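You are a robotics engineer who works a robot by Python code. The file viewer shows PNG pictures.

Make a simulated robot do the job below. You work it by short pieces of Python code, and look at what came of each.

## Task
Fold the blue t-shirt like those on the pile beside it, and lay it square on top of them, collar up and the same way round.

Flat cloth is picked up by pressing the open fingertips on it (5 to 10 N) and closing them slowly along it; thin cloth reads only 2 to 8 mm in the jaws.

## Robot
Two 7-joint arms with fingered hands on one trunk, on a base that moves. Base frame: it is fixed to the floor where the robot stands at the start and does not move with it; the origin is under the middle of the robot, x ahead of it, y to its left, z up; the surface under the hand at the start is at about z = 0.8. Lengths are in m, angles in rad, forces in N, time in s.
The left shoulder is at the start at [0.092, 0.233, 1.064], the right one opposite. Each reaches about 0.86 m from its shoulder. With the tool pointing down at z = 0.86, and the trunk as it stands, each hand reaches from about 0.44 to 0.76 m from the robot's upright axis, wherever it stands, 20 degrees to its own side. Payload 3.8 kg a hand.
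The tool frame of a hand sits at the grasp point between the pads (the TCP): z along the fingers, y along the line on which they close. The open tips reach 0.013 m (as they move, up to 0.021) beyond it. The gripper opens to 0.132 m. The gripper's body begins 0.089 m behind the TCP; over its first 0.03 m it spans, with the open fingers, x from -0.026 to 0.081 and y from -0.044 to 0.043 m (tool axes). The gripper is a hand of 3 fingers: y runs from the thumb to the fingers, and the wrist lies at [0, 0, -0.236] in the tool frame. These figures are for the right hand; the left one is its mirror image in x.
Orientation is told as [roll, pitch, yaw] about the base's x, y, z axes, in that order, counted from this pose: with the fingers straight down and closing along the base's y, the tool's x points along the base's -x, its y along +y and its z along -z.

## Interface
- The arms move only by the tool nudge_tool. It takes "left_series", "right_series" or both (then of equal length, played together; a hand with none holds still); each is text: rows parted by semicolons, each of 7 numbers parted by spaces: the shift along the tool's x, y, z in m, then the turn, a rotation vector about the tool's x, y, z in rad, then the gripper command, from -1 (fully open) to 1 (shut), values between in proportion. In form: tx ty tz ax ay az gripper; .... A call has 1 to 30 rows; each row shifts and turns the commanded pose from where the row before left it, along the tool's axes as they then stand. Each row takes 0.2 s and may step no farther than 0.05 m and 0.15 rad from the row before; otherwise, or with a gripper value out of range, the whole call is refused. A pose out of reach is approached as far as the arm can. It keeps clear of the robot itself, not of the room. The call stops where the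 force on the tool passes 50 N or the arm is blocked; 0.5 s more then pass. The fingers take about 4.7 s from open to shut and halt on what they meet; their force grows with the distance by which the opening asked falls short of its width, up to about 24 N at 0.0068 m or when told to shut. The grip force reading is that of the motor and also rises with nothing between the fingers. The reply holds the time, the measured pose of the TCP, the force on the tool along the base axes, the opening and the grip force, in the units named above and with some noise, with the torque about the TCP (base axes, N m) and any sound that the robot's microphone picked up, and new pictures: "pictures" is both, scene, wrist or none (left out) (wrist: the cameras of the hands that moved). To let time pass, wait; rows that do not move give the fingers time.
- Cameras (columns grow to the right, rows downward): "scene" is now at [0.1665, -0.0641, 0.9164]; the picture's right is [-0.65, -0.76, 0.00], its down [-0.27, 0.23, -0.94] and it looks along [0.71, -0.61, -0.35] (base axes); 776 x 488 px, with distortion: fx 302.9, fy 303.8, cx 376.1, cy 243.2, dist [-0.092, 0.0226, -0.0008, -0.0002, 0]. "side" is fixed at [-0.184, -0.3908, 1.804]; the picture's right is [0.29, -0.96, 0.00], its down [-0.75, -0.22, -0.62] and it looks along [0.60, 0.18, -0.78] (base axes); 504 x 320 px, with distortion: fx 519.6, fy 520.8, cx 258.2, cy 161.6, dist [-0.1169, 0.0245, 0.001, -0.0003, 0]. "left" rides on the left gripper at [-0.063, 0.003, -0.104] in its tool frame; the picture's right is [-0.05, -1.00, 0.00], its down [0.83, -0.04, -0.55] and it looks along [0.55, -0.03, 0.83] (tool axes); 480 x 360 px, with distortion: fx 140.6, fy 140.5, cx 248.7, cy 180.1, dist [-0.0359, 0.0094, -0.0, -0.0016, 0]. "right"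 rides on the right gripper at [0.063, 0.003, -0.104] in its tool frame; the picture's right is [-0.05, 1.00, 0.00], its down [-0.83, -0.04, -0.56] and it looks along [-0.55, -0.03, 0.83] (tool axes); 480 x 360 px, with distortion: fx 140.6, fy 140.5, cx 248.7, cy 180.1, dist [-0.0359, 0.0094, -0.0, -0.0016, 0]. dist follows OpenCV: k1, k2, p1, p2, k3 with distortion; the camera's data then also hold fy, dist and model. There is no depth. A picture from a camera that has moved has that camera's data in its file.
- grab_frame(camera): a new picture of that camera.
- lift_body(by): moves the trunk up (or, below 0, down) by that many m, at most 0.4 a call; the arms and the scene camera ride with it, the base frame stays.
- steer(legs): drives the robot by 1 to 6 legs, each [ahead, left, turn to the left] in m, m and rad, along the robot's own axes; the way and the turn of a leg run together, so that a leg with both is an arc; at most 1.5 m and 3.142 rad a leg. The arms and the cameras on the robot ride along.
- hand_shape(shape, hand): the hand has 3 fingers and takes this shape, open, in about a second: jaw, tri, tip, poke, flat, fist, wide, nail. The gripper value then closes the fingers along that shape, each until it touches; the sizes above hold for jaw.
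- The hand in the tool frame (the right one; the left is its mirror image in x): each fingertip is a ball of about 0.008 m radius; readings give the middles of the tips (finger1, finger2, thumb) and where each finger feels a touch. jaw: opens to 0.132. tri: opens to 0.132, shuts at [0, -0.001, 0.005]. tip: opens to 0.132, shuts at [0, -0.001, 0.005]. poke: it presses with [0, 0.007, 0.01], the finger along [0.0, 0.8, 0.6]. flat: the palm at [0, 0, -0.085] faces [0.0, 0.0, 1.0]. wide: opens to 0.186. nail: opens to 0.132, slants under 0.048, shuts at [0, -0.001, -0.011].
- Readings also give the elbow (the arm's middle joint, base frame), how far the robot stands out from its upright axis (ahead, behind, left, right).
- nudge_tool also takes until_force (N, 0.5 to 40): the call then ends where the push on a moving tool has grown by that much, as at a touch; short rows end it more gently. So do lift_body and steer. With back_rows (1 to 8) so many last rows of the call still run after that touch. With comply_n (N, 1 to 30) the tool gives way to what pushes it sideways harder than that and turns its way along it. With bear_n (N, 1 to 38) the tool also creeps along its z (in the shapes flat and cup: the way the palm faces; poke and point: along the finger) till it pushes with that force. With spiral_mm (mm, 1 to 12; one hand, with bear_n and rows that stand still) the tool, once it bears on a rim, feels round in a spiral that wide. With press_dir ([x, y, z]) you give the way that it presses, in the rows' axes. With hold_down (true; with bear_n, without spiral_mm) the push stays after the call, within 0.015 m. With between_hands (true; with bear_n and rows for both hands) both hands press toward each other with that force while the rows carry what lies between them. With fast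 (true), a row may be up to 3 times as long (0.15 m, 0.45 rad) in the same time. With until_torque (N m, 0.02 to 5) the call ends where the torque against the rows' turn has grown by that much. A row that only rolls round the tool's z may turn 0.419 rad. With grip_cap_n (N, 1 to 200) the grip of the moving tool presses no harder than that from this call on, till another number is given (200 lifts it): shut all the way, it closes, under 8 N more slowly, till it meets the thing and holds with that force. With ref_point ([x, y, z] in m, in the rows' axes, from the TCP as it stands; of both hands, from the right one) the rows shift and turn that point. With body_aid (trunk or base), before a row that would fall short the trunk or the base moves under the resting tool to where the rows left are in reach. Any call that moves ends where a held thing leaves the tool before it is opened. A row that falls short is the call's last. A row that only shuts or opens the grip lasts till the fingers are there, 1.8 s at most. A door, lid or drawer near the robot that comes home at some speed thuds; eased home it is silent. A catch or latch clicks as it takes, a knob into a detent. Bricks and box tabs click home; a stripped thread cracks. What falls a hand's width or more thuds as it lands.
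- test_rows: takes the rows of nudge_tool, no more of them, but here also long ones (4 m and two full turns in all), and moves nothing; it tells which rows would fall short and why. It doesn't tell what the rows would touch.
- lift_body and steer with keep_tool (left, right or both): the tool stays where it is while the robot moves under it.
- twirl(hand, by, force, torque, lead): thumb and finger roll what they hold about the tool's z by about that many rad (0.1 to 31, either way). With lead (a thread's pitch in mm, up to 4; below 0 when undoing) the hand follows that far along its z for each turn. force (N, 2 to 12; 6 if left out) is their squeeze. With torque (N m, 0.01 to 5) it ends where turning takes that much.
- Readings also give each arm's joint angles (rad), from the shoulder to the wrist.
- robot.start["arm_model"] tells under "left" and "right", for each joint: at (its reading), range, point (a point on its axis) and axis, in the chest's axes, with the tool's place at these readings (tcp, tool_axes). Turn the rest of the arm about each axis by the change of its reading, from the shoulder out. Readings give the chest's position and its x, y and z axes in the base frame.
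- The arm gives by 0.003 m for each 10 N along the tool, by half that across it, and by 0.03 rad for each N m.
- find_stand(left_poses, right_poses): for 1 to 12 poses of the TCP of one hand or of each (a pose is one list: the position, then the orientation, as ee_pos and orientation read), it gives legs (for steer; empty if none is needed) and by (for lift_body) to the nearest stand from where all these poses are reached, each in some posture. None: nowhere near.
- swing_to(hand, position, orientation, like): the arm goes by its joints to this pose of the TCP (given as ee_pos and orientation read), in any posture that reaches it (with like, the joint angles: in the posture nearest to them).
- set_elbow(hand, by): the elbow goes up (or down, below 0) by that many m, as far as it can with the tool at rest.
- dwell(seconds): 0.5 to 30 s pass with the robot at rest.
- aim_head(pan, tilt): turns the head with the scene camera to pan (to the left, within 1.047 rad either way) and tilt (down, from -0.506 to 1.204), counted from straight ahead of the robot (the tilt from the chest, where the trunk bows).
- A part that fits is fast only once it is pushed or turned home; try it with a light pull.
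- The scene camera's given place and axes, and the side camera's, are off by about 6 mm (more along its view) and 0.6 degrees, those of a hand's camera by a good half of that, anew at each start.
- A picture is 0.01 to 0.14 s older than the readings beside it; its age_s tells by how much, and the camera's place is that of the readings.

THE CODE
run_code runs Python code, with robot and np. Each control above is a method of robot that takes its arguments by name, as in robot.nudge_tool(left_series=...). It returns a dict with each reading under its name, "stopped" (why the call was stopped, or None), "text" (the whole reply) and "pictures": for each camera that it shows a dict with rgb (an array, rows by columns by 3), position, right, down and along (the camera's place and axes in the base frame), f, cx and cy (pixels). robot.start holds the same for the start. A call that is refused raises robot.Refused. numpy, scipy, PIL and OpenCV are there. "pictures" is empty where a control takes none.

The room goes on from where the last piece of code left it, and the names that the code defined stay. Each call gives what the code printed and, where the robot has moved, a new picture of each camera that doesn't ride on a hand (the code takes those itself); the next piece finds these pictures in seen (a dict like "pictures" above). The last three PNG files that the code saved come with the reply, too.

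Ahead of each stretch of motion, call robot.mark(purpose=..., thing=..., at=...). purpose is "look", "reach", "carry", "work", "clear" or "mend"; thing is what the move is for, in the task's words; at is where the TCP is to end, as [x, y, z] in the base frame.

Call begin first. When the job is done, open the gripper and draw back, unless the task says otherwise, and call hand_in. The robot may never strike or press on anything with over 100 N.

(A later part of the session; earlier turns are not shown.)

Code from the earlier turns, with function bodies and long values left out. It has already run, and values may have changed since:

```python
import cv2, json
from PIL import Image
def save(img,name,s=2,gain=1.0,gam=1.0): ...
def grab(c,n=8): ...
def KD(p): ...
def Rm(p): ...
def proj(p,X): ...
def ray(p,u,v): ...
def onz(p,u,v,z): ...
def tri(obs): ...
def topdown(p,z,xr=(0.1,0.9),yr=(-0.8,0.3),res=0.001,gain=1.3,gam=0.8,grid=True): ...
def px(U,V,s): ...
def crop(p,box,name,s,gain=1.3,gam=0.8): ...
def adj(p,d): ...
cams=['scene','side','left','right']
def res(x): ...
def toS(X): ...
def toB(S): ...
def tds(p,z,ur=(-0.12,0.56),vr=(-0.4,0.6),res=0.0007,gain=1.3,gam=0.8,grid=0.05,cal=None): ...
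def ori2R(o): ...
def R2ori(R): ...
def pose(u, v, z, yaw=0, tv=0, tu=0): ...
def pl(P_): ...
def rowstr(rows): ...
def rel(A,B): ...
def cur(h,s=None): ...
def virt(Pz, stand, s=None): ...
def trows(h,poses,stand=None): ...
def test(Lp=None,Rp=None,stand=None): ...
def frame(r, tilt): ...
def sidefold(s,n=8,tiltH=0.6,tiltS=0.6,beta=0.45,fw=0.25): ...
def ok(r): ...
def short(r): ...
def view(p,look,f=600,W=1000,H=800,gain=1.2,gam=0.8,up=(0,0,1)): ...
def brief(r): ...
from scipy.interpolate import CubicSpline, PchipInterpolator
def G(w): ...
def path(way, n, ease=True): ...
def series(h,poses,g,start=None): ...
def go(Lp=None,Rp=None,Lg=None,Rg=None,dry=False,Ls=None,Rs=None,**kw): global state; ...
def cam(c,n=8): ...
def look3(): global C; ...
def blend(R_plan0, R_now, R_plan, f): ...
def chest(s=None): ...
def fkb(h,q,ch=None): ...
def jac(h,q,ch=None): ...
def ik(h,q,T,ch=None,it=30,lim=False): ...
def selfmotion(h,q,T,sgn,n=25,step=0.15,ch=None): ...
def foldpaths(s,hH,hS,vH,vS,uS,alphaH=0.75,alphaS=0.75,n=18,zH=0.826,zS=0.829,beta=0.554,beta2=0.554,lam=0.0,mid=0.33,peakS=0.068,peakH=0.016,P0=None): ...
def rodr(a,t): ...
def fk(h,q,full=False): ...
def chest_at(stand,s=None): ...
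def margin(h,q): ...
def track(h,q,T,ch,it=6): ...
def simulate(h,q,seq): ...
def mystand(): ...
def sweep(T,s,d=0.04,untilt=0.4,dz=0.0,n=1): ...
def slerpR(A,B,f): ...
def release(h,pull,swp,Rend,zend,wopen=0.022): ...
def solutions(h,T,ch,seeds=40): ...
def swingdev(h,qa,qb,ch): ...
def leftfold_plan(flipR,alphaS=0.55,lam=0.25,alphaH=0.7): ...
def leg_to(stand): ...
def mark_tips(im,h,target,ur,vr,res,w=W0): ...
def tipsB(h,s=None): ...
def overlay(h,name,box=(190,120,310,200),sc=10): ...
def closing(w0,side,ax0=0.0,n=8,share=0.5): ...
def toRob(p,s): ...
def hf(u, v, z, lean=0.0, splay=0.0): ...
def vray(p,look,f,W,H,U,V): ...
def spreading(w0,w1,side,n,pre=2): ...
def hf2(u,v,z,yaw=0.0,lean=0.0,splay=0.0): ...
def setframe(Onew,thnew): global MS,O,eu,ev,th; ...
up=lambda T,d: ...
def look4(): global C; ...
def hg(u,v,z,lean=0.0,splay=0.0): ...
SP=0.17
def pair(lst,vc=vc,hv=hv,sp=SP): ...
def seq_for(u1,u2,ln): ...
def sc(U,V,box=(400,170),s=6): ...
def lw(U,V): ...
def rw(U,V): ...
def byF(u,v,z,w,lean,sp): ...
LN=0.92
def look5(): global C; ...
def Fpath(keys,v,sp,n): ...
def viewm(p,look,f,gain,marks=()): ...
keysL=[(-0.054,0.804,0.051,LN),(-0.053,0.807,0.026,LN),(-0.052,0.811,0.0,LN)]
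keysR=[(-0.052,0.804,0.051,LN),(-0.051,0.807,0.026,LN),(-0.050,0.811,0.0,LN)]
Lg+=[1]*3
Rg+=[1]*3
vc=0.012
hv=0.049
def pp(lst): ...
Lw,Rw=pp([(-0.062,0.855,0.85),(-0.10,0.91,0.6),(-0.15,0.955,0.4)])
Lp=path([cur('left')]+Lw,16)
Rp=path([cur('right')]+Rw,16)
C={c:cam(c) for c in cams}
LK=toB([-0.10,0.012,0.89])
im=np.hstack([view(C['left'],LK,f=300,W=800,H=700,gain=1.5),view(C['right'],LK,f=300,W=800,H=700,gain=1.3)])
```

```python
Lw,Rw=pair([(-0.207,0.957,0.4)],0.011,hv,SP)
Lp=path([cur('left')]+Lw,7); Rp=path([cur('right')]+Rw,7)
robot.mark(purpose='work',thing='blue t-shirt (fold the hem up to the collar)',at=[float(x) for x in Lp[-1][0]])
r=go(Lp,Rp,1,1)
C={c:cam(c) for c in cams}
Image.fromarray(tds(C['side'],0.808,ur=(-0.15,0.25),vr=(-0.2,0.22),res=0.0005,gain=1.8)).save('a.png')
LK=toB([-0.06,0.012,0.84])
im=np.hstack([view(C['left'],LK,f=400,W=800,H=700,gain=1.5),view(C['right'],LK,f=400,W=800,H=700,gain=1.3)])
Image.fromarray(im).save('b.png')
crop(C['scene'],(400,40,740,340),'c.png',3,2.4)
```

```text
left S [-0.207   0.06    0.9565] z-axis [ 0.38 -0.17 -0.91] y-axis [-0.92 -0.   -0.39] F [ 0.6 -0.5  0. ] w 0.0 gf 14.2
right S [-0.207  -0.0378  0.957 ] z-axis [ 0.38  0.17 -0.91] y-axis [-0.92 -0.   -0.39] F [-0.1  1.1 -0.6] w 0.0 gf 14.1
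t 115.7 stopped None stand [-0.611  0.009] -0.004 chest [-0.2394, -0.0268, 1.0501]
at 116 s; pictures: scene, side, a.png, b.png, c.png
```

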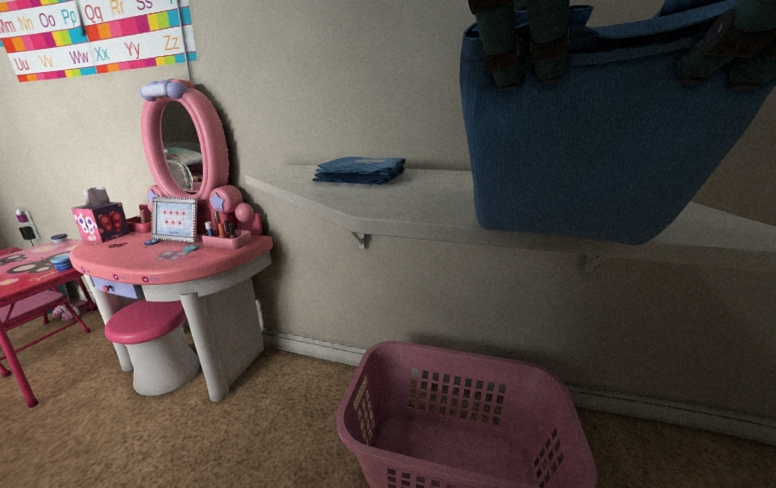

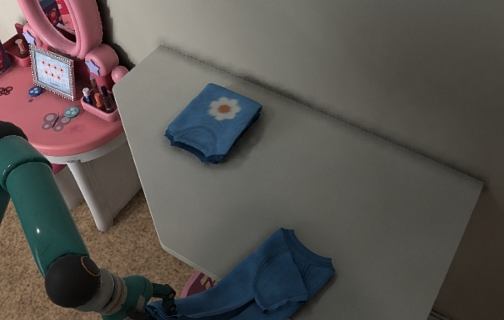

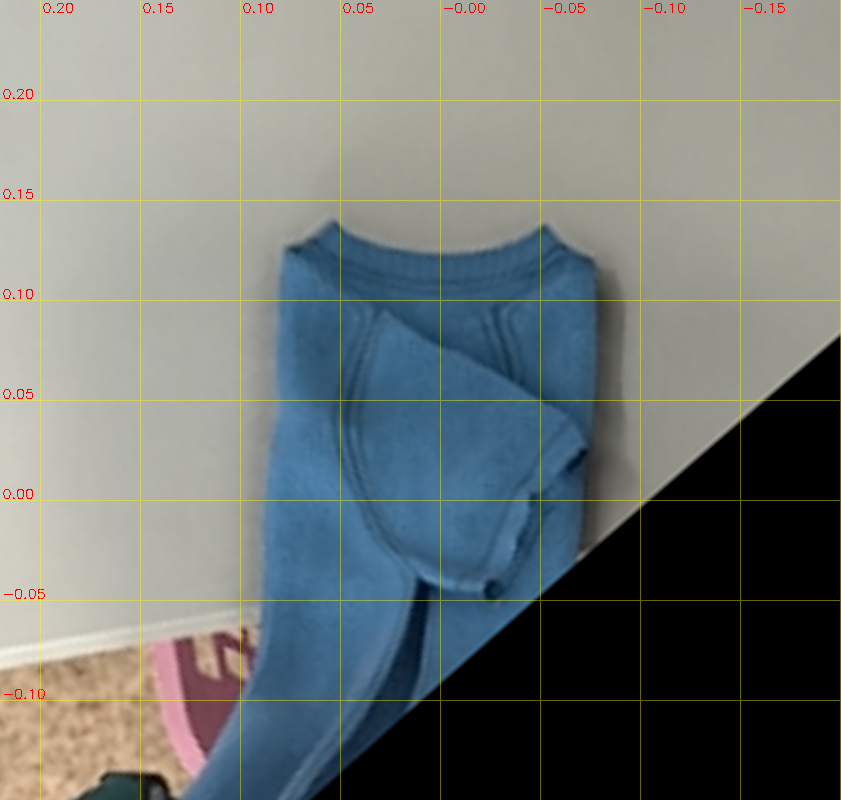

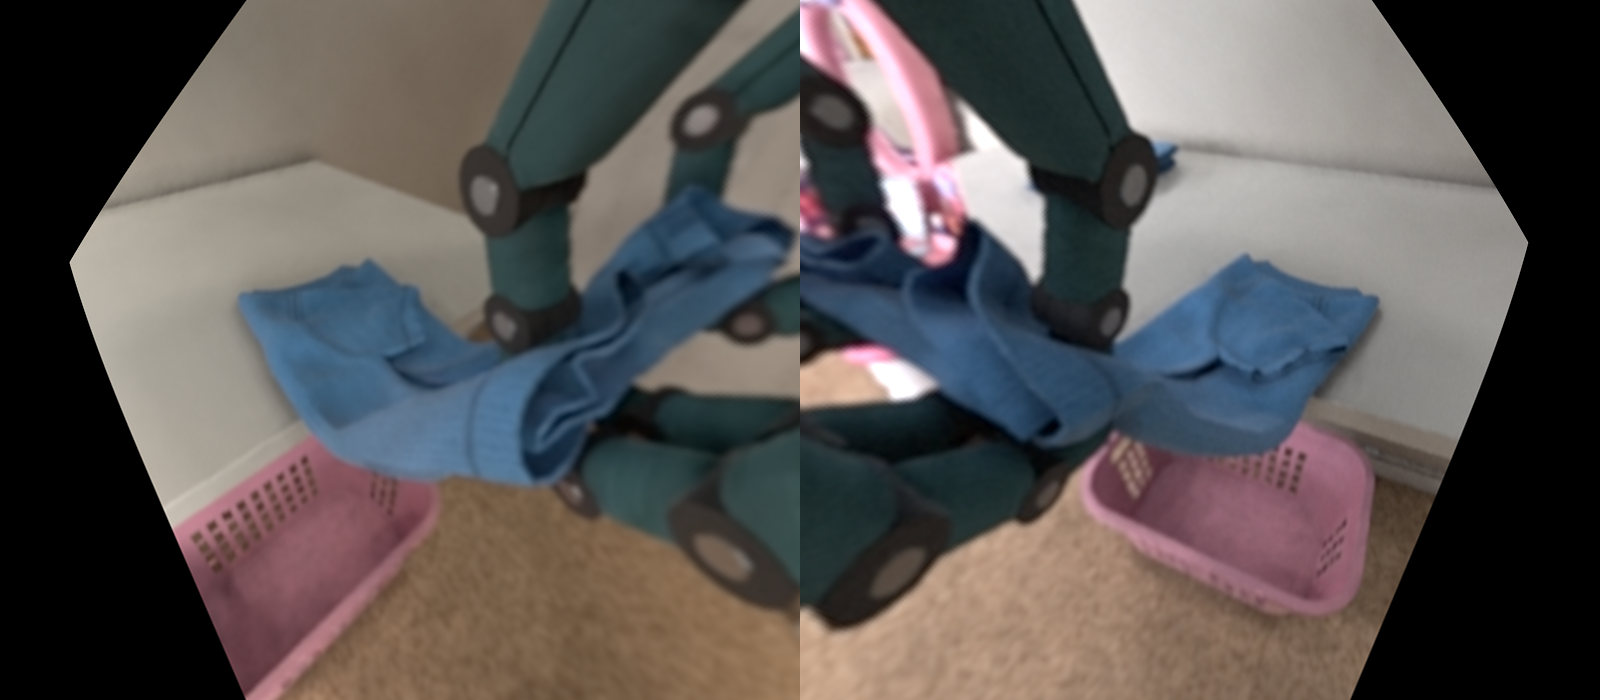

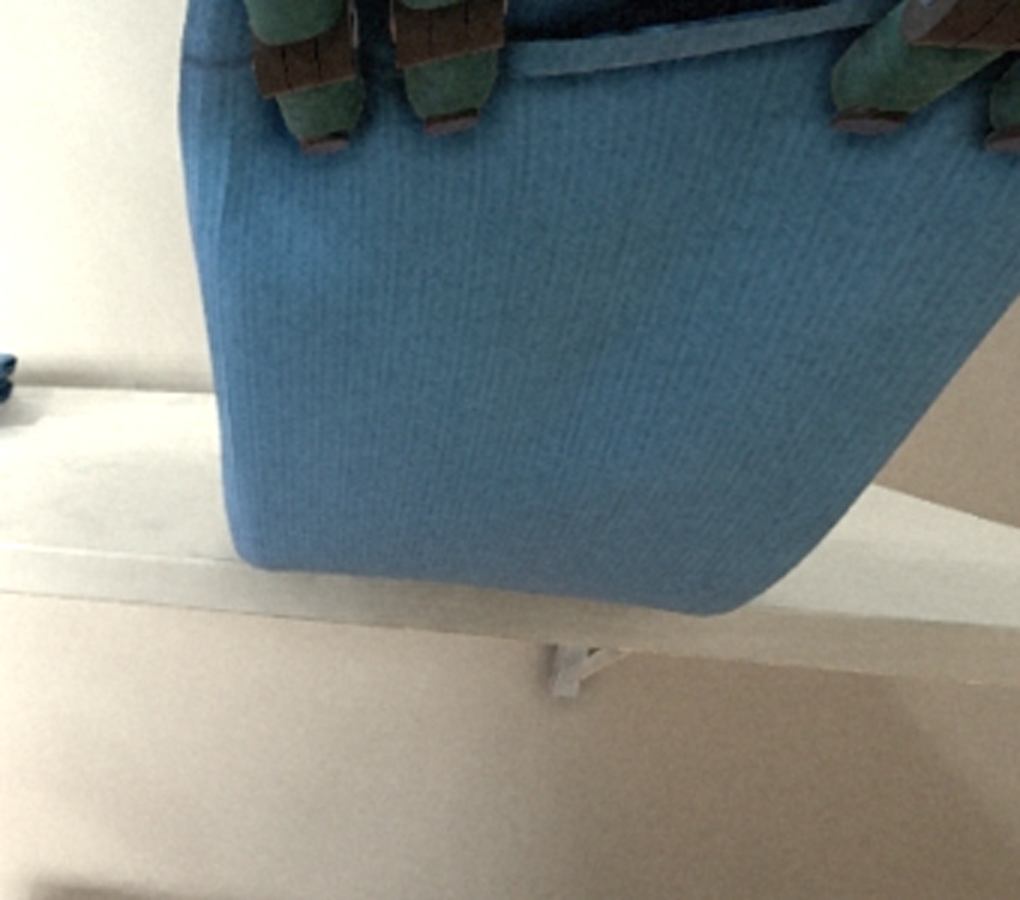

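```python
leg=leg_to((-0.416,0.005,-0.004)); print(leg)
robot.mark(purpose='work',thing='blue t-shirt (fold the hem up to the collar)',at=[float(x) for x in toB([-0.012,0.056,0.957])])
state=robot.steer(legs=[leg]); brief(state)
C={c:cam(c) for c in cams}
Image.fromarray(tds(C['side'],0.808,ur=(-0.15,0.25),vr=(-0.2,0.22),res=0.0005,gain=1.8)).save('a.png')
LK=toB([0.0,0.005,0.83])
im=np.hstack([view(C['left'],LK,f=330,W=800,H=700,gain=1.5),view(C['right'],LK,f=330,W=800,H=700,gain=1.3)])
Image.fromarray(im).save('b.png')
crop(C['scene'],(400,40,776,440),'c.png',2.5,2.4)
```

```text
[0.19468956763712136, -0.003303031683568375, -0.00042598050079056815]
left S [-0.0138  0.0575  0.9561] z-axis [ 0.39 -0.17 -0.91] y-axis [-0.92 -0.   -0.4 ] F [ 0.  -0.5 -0.1] w 0.0 gf 14.2
right S [-0.0128 -0.0404  0.9564] z-axis [ 0.38  0.17 -0.91] y-axis [-0.92 -0.01 -0.39] F [ 0.2  0.8 -0.5] w 0.0 gf 14.1
t 117.7 stopped None stand [-0.413  0.007] -0.008 chest [-0.0655, -0.1121, 1.0502]
at 118 s; pictures: scene, side, a.png, b.png, c.png
```

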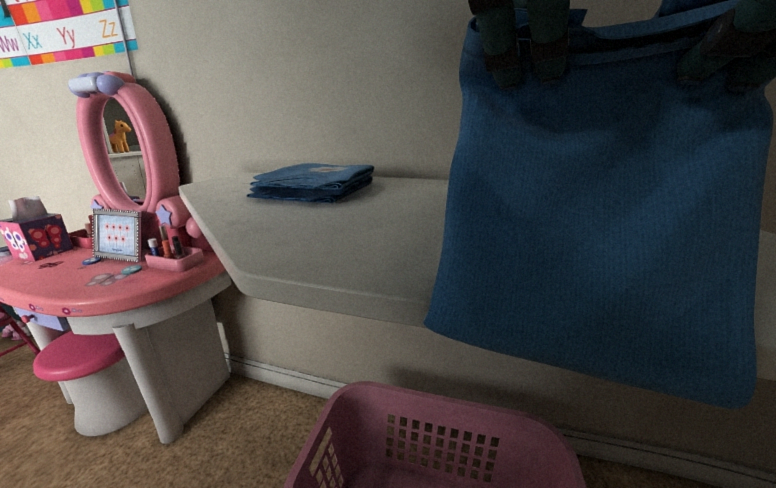

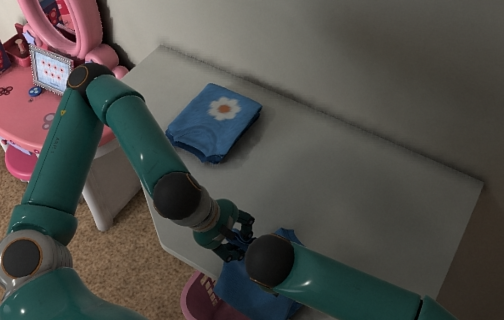

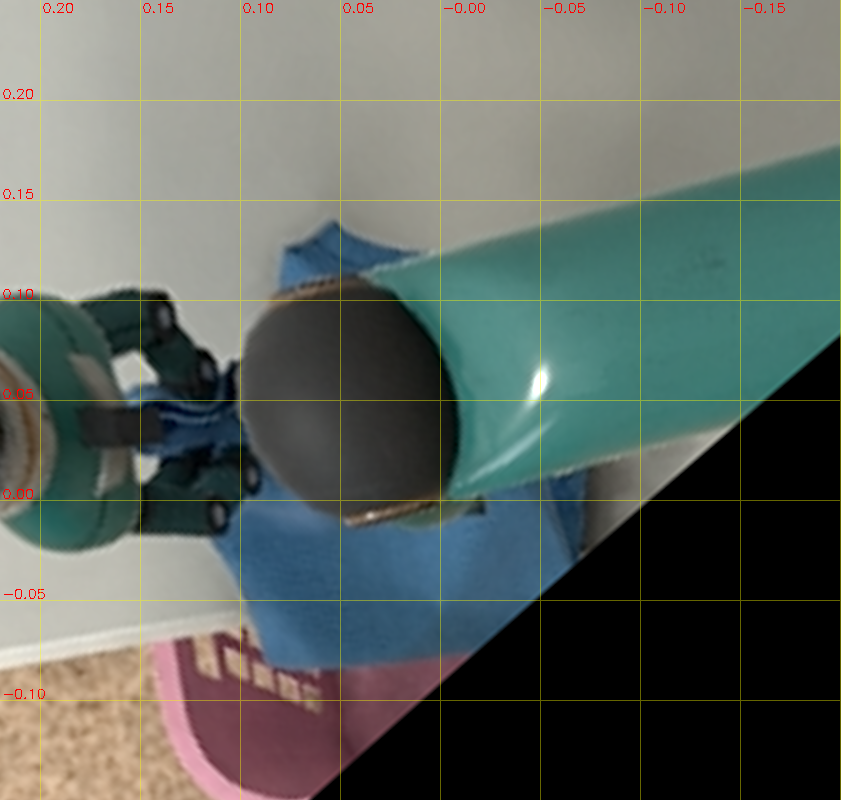

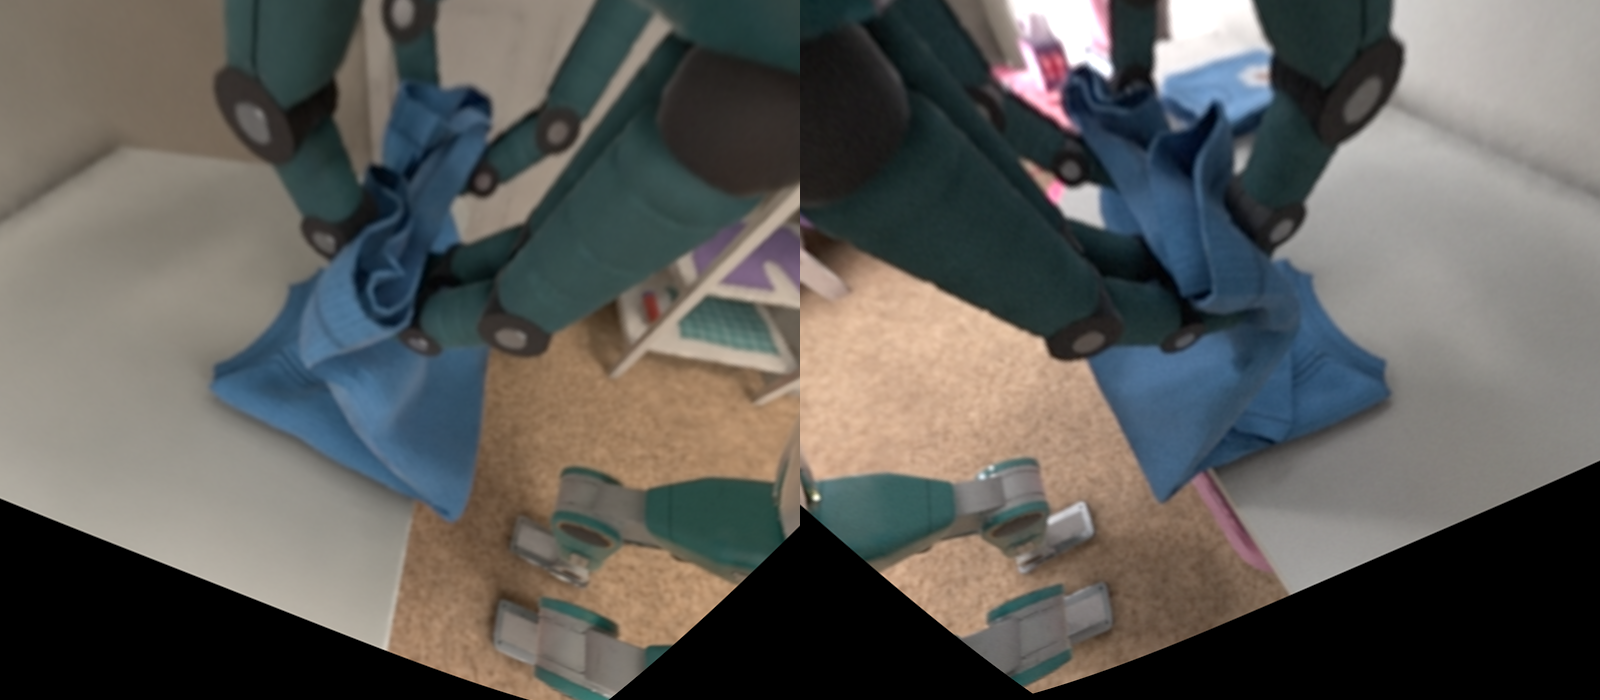

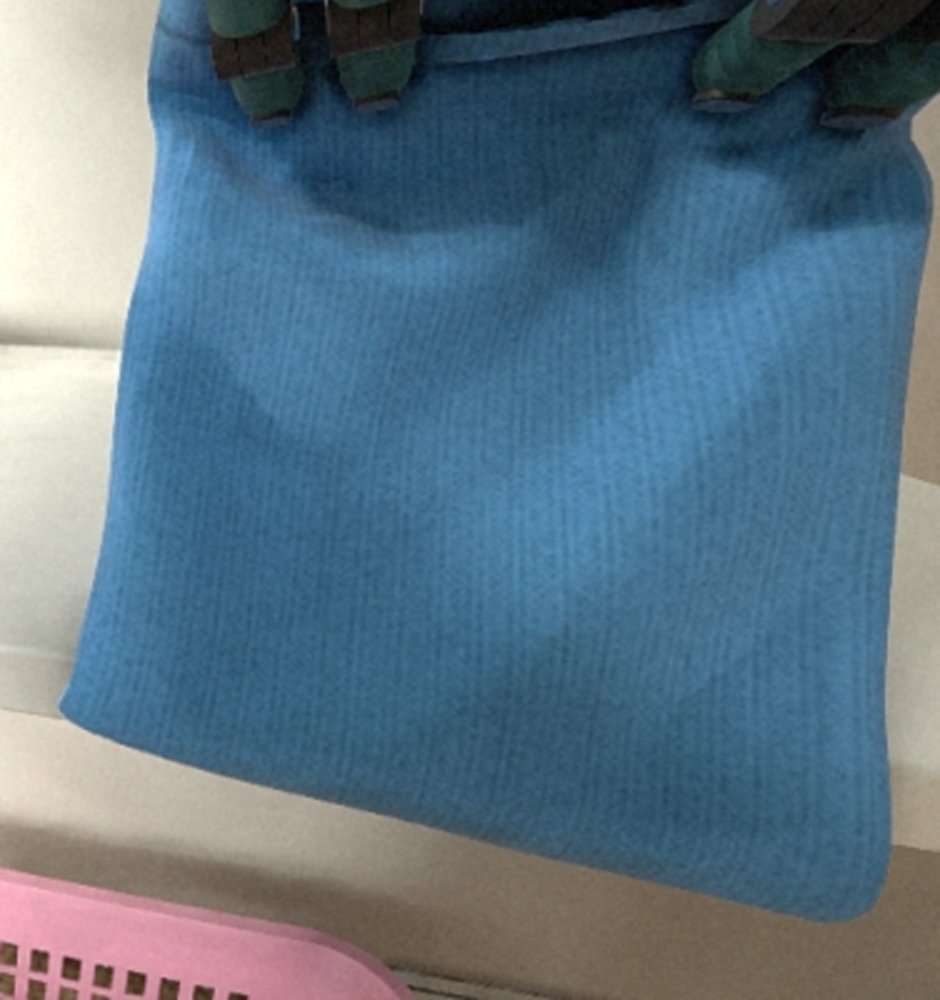

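```python
ims=[tds(C[c],0.81,ur=(-0.12,0.2),vr=(-0.13,0.14),res=0.0004,gain=g,grid=0.02) for c,g in (('left',1.5),('right',1.3))]
Image.fromarray(np.hstack(ims)).save('a.png')
```

```text
at 118 s; pictures: a.png
```

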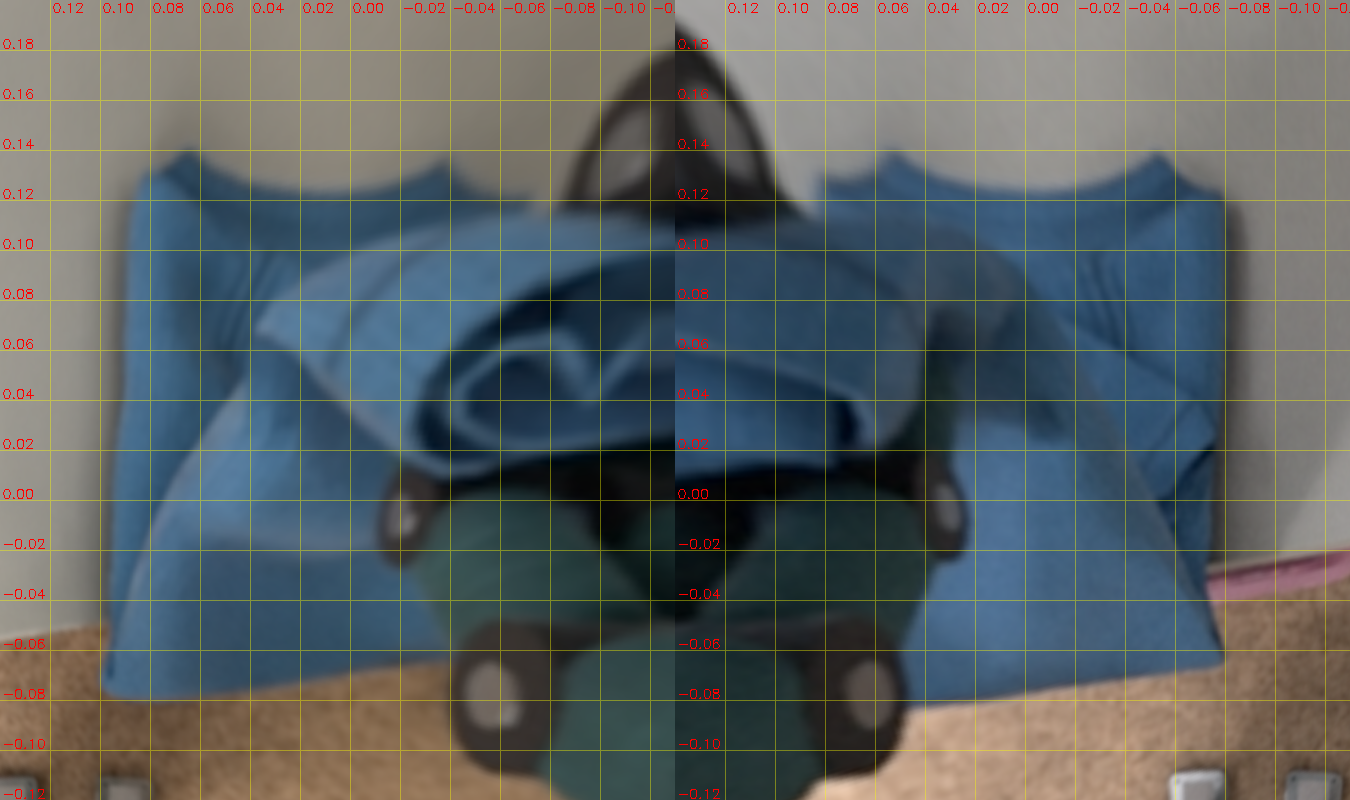

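```python
def pair2(lst,sp=SP):
    # (u,z,lean,vc,du)
    return [hg(u+du,v+hv,z,l,sp) for u,z,l,v,du in lst],[hg(u-du,v-hv,z,l,-sp) for u,z,l,v,du in lst]
Lw,Rw=pair2([(0.025,0.955,0.08,0.007,0),(0.06,0.924,-0.22,0.005,0.001),(0.086,0.884,-0.45,0.003,0.0015),(0.099,0.853,-0.58,0.002,0.002)])
Lp=path([cur('left')]+Lw,17); Rp=path([cur('right')]+Rw,17)
robot.mark(purpose='work',thing='blue t-shirt (fold the hem up to the collar)',at=[float(x) for x in Lp[-1][0]])
r=go(Lp,Rp,1,1)
C={c:cam(c) for c in cams}
ims=[tds(C[c],0.82,ur=(-0.12,0.2),vr=(-0.13,0.14),res=0.0004,gain=g,grid=0.02) for c,g in (('left',1.5),('right',1.3))]
Image.fromarray(np.hstack(ims)).save('a.png')
LK=toB([0.07,0.005,0.82])
im=np.hstack([view(C['left'],LK,f=280,W=800,H=700,gain=1.5),view(C['right'],LK,f=280,W=800,H=700,gain=1.3)])
Image.fromarray(im).save('b.png')
crop(C['scene'],(400,90,776,440),'c.png',3,2.4)
```

```text
left S [0.1009 0.0516 0.8534] z-axis [-0.54 -0.17 -0.83] y-axis [-0.84 -0.    0.55] F [ 0.2 -1.   0.3] w 0.0 gf 13.8
right S [ 0.0968 -0.0467  0.8537] z-axis [-0.54  0.17 -0.83] y-axis [-0.84 -0.    0.55] F [-1.1  0.9 -0.3] w 0.0 gf 14.4
t 121.6 stopped None stand [-0.413  0.007] -0.008 chest [-0.0658, -0.1119, 1.0503]
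at 122 s; pictures: scene, side, a.png, b.png, c.png
```

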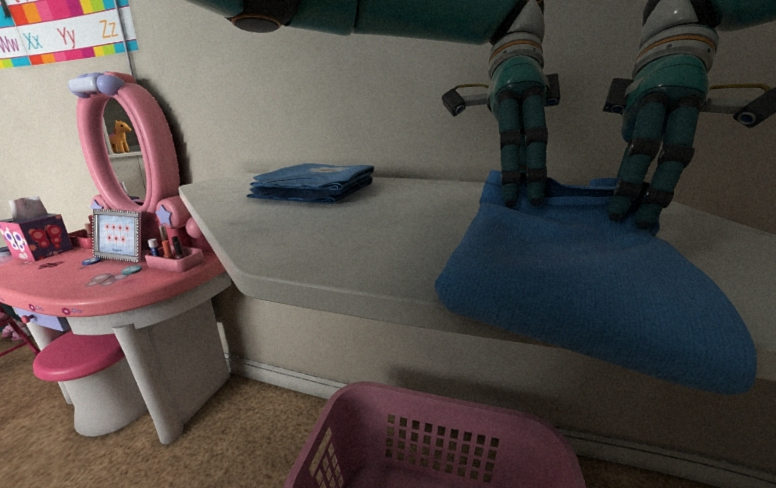

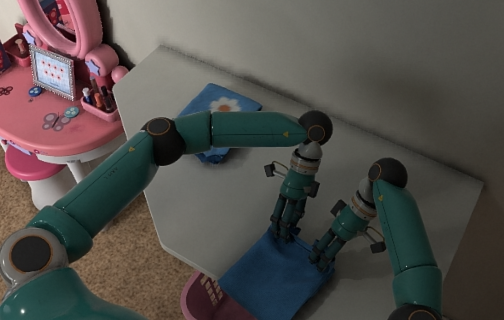

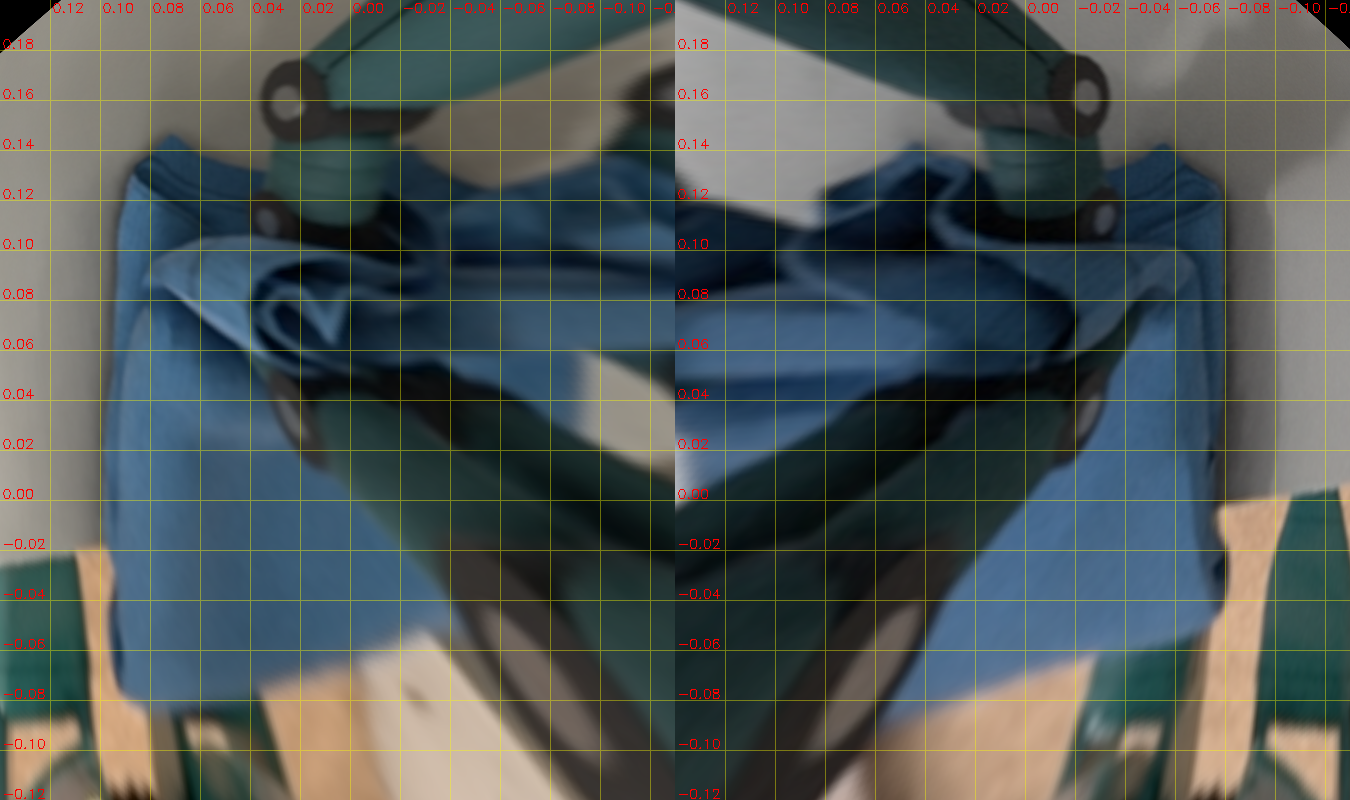

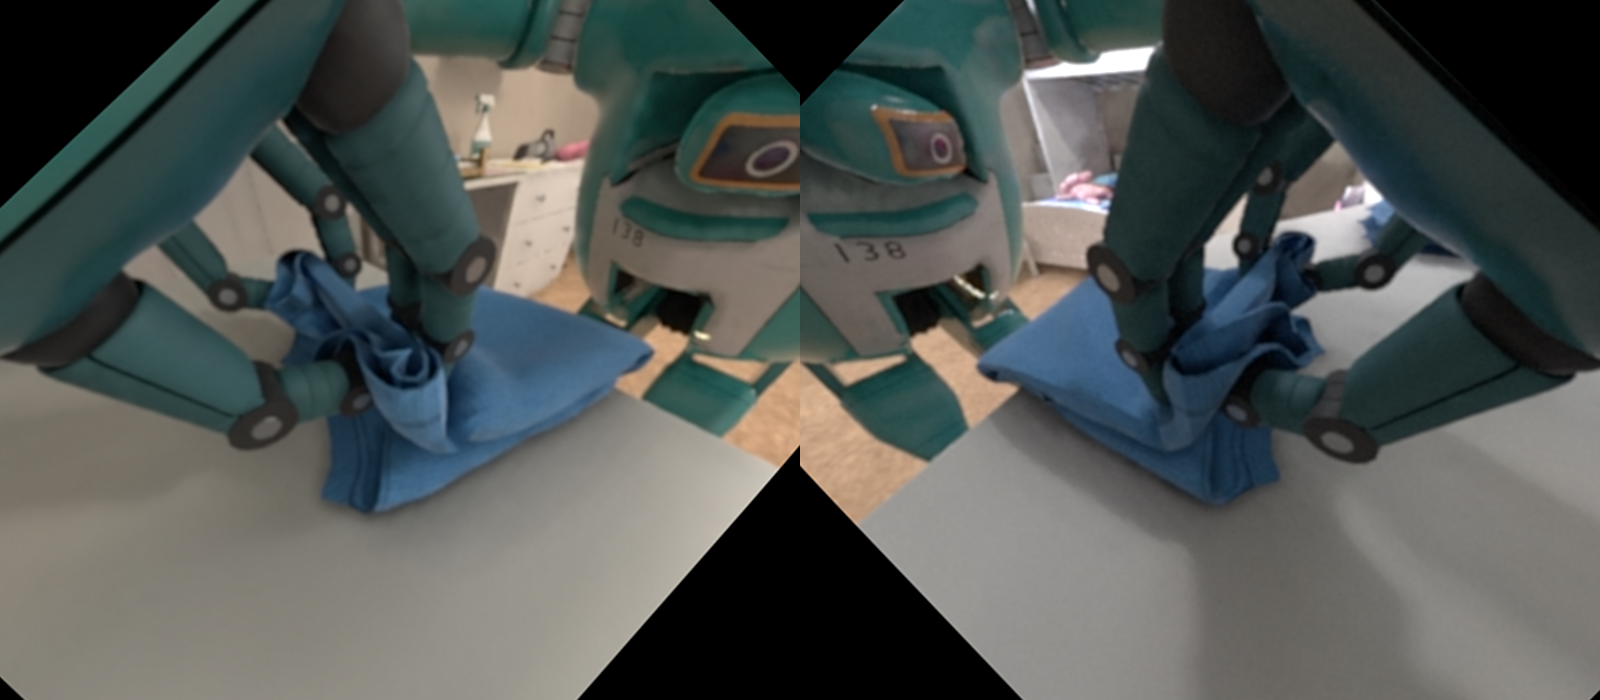

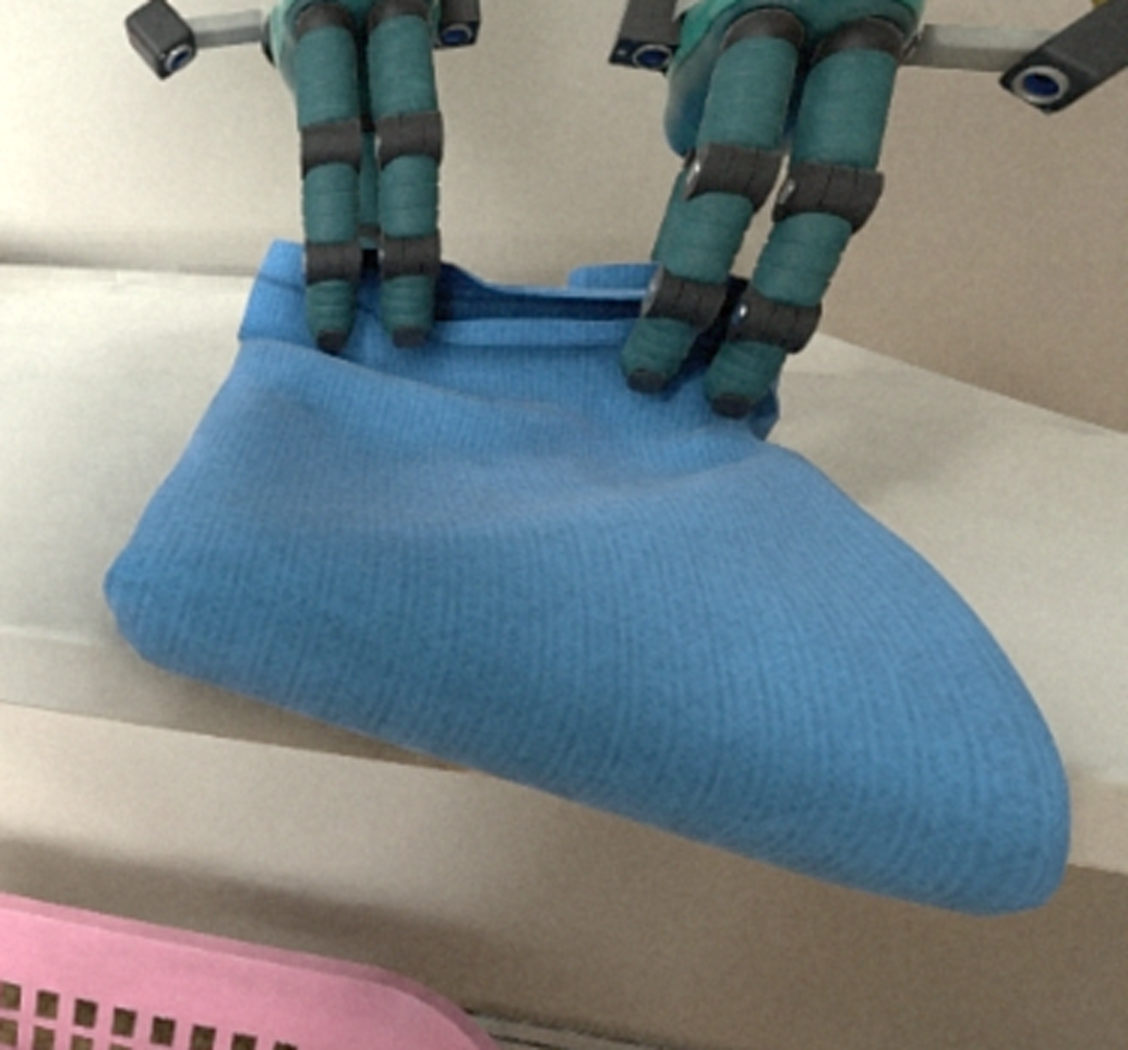

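```python
def Fnow(h):
    t=toS(tipsB(h)); return (t[0]+t[1])/2
print(Fnow('left'),Fnow('right'))
def Fpath2(keys,ts,v,sp,n,du=0):
    keys=np.array(keys,float); x=PchipInterpolator(np.array(ts,float)/ts[-1],keys)(np.arange(1,n+1)/n)
    return [byF(u+du,v,z,w,l,sp) for u,z,w,l in x],[G(w) if w>0.002 else 1.0 for u,z,w,l in x],x
keys=[(0.0895,0.8538,0,-0.58),(0.095,0.850,0,-0.58),(0.096,0.851,0.016,-0.47),(0.102,0.848,0.030,-0.30),(0.117,0.841,0.038,-0.15),(0.134,0.840,0.044,-0.08),(0.150,0.852,0.05,0.0),(0.150,0.89,0.056,0.15)]
ts=[0,2,5,8,11,13.5,16,19]
Lp,Lg,x=Fpath2(keys,ts,0.0508,SP,19,0.002); Rp,Rg,_=Fpath2(keys,ts,-0.0462,-SP,19,-0.002)
print(np.round(x,4)); print(np.round(toS(Lp[0][0]),4),np.round(toS(Rp[0][0]),4))
robot.mark(purpose='clear',thing='hem of the blue t-shirt',at=[float(x) for x in Lp[-1][0]])
r=go(Lp,Rp,Lg,Rg)
C={c:cam(c) for c in cams}
ims=[tds(C[c],0.82,ur=(-0.12,0.2),vr=(-0.13,0.14),res=0.0004,gain=g,grid=0.02) for c,g in (('left',1.5),('right',1.3))]
Image.fromarray(np.hstack(ims)).save('a.png')
LK=toB([0.07,0.005,0.82])
im=np.hstack([view(C['left'],LK,f=400,W=800,H=700,gain=1.5),view(C['right'],LK,f=400,W=800,H=700,gain=1.3)])
Image.fromarray(im).save('b.png')
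crop(C['scene'],(400,90,776,440),'c.png',3,2.4)
```

```text
[0.09130447 0.05024203 0.85173984] [ 0.08812901 -0.04544826  0.85200324]
[[ 0.093   0.8512  0.     -0.58  ]
 [ 0.095   0.85    0.     -0.58  ]
 [ 0.0954  0.8503  0.003  -0.5614]
 [ 0.0956  0.8507  0.0096 -0.5183]
 [ 0.096   0.851   0.016  -0.47  ]
 [ 0.0972  0.8505  0.0211 -0.4179]
 [ 0.0993  0.8494  0.026  -0.3578]
 [ 0.102   0.848   0.03   -0.3   ]
 [ 0.1059  0.8457  0.033  -0.2454]
 [ 0.1112  0.8428  0.0356 -0.1929]
 [ 0.117   0.841   0.038  -0.15  ]
 [ 0.1235  0.8404  0.0404 -0.1197]
 [ 0.1306  0.8401  0.0428 -0.094 ]
 [ 0.1378  0.8407  0.0452 -0.0652]
 [ 0.146   0.8453  0.0477 -0.0349]
 [ 0.15    0.852   0.05    0.    ]
 [ 0.15    0.8611  0.0521  0.0428]
 [ 0.15    0.8741  0.0541  0.0931]
 [ 0.15    0.89    0.056   0.15  ]]
[0.1044 0.0516 0.8509] [ 0.1004 -0.047   0.8509]
left S [0.1867 0.0516 0.9011] z-axis [ 0.15 -0.17 -0.97] y-axis [-0.99  0.   -0.15] F [-0.4  0.1  0. ] w 0.0552 gf 0.0
right S [ 0.1828 -0.0481  0.9001] z-axis [ 0.15  0.17 -0.97] y-axis [-0.99  0.   -0.15] F [-0.2  1.  -0.2] w 0.0556 gf 0.0
t 126.0 stopped None stand [-0.413  0.007] -0.008 chest [-0.0653, -0.1121, 1.0492]
at 126 s; pictures: scene, side, a.png, b.png, c.png
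```

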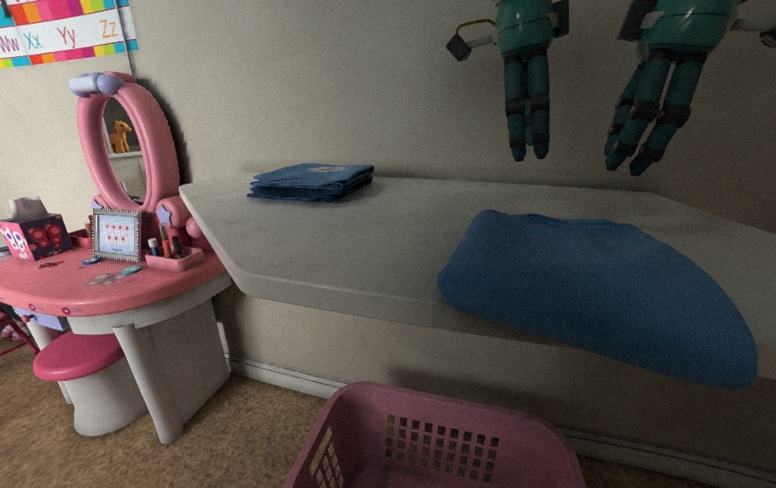

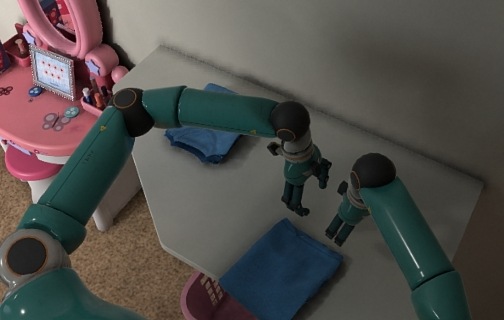

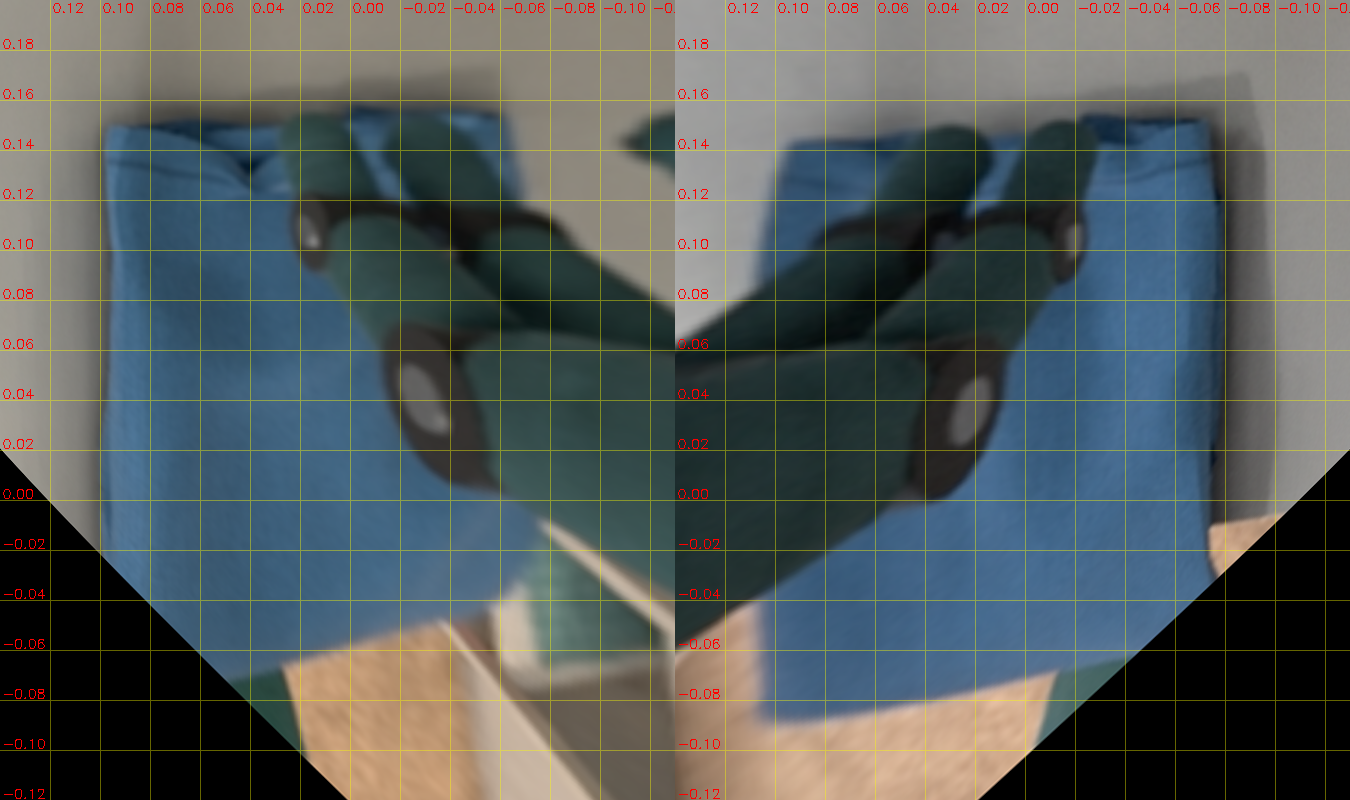

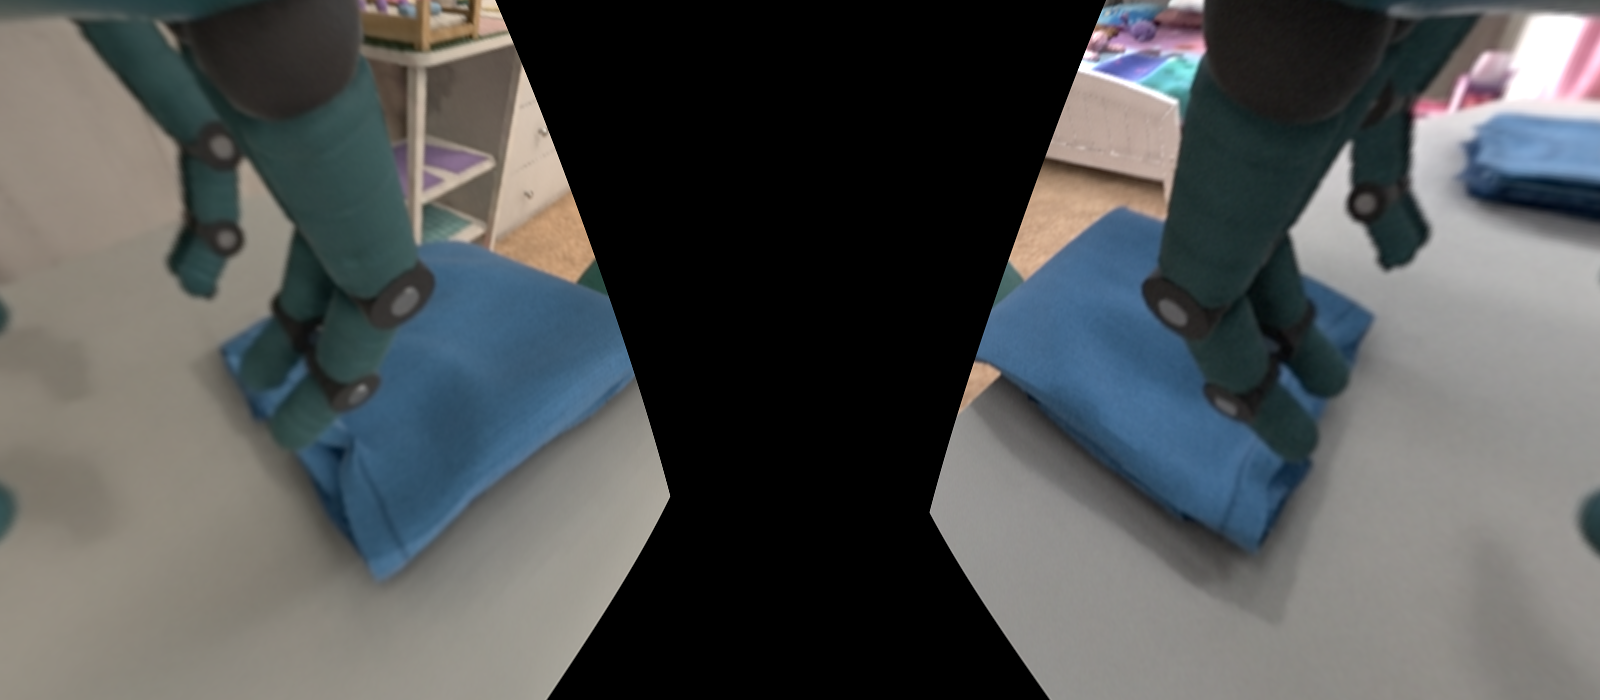

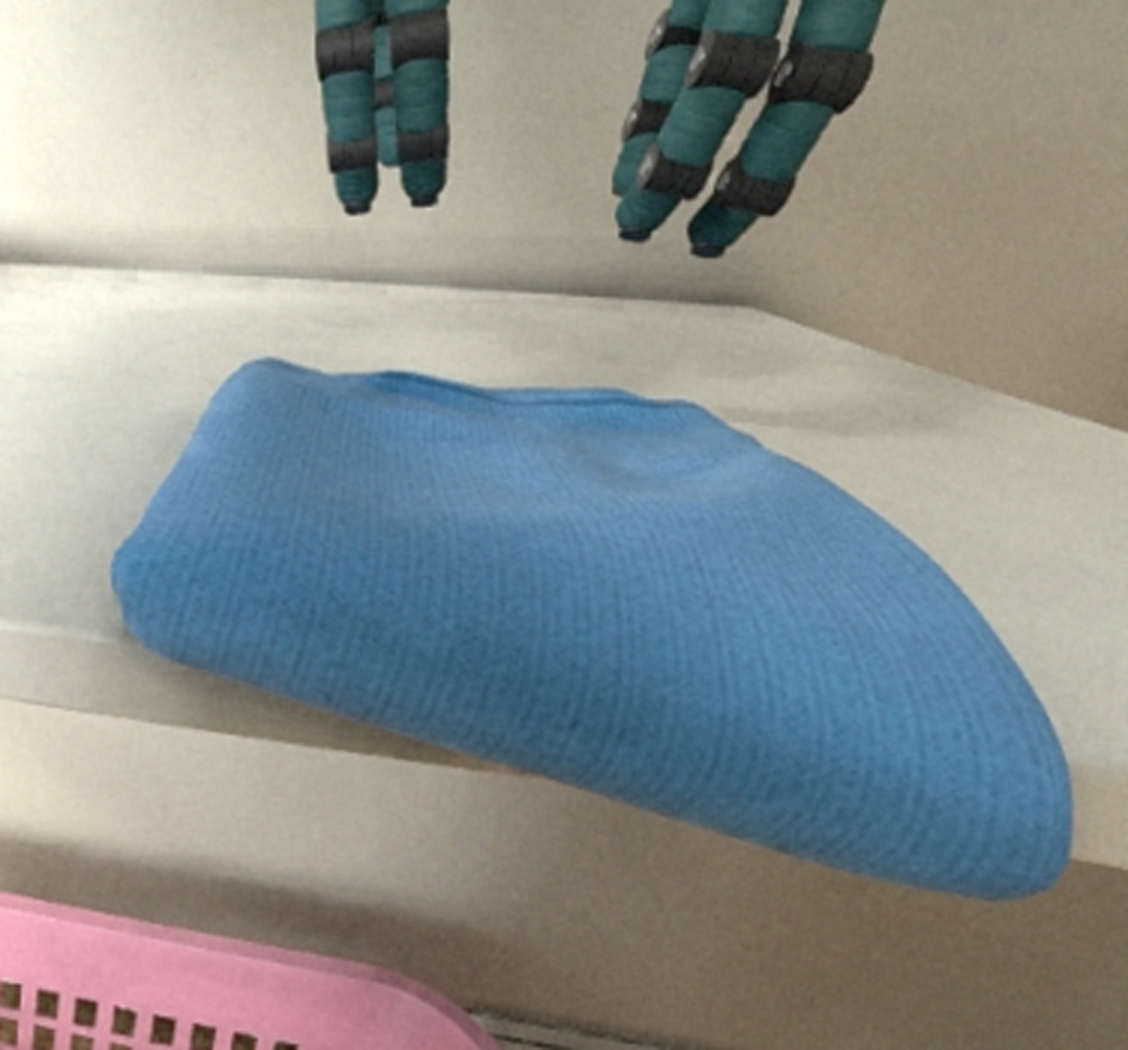

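```python
Image.fromarray(tds(C['side'],0.825,ur=(-0.15,0.25),vr=(-0.16,0.18),res=0.0005,gain=1.8,grid=0.02)).save('a.png')
crop(C['side'],(200,200,360,320),'b.png',7,1.9)
# scene overlay: candidate nose lines
p=C['scene']; s=3; x0,y0=400,150
im=cv2.resize(np.clip(np.clip(p['rgb'][y0:440,x0:776]/255*2.4,0,1)**0.8*255,0,255).astype(np.uint8),None,fx=s,fy=s,interpolation=cv2.INTER_CUBIC)
def mk(X,col,t=''):
    u,v=proj(p,toB(X)); c=(int((u-x0+0.5)*s),int((v-y0+0.5)*s)); cv2.circle(im,c,3,col,-1); cv2.putText(im,t,(c[0]+4,c[1]),0,0.4,col,1)
for v_ in (0.09,0.055,0.0,-0.04,-0.072):
    for z in (0.78,0.79,0.80,0.81,0.82,0.83): mk([-0.07,v_,z],(255,255,0),'%.2f'%z)
for v_ in (0.16,0.12,0.06,-0.033): mk([-0.041-(v_-0.06)*0.16,v_,0.8],(255,0,0))
Image.fromarray(im).save('c.png')
print(toS(p['position']))
```

```text
[-0.22974454  0.04647097  0.91270484]
at 126 s; pictures: a.png, b.png, c.png
```

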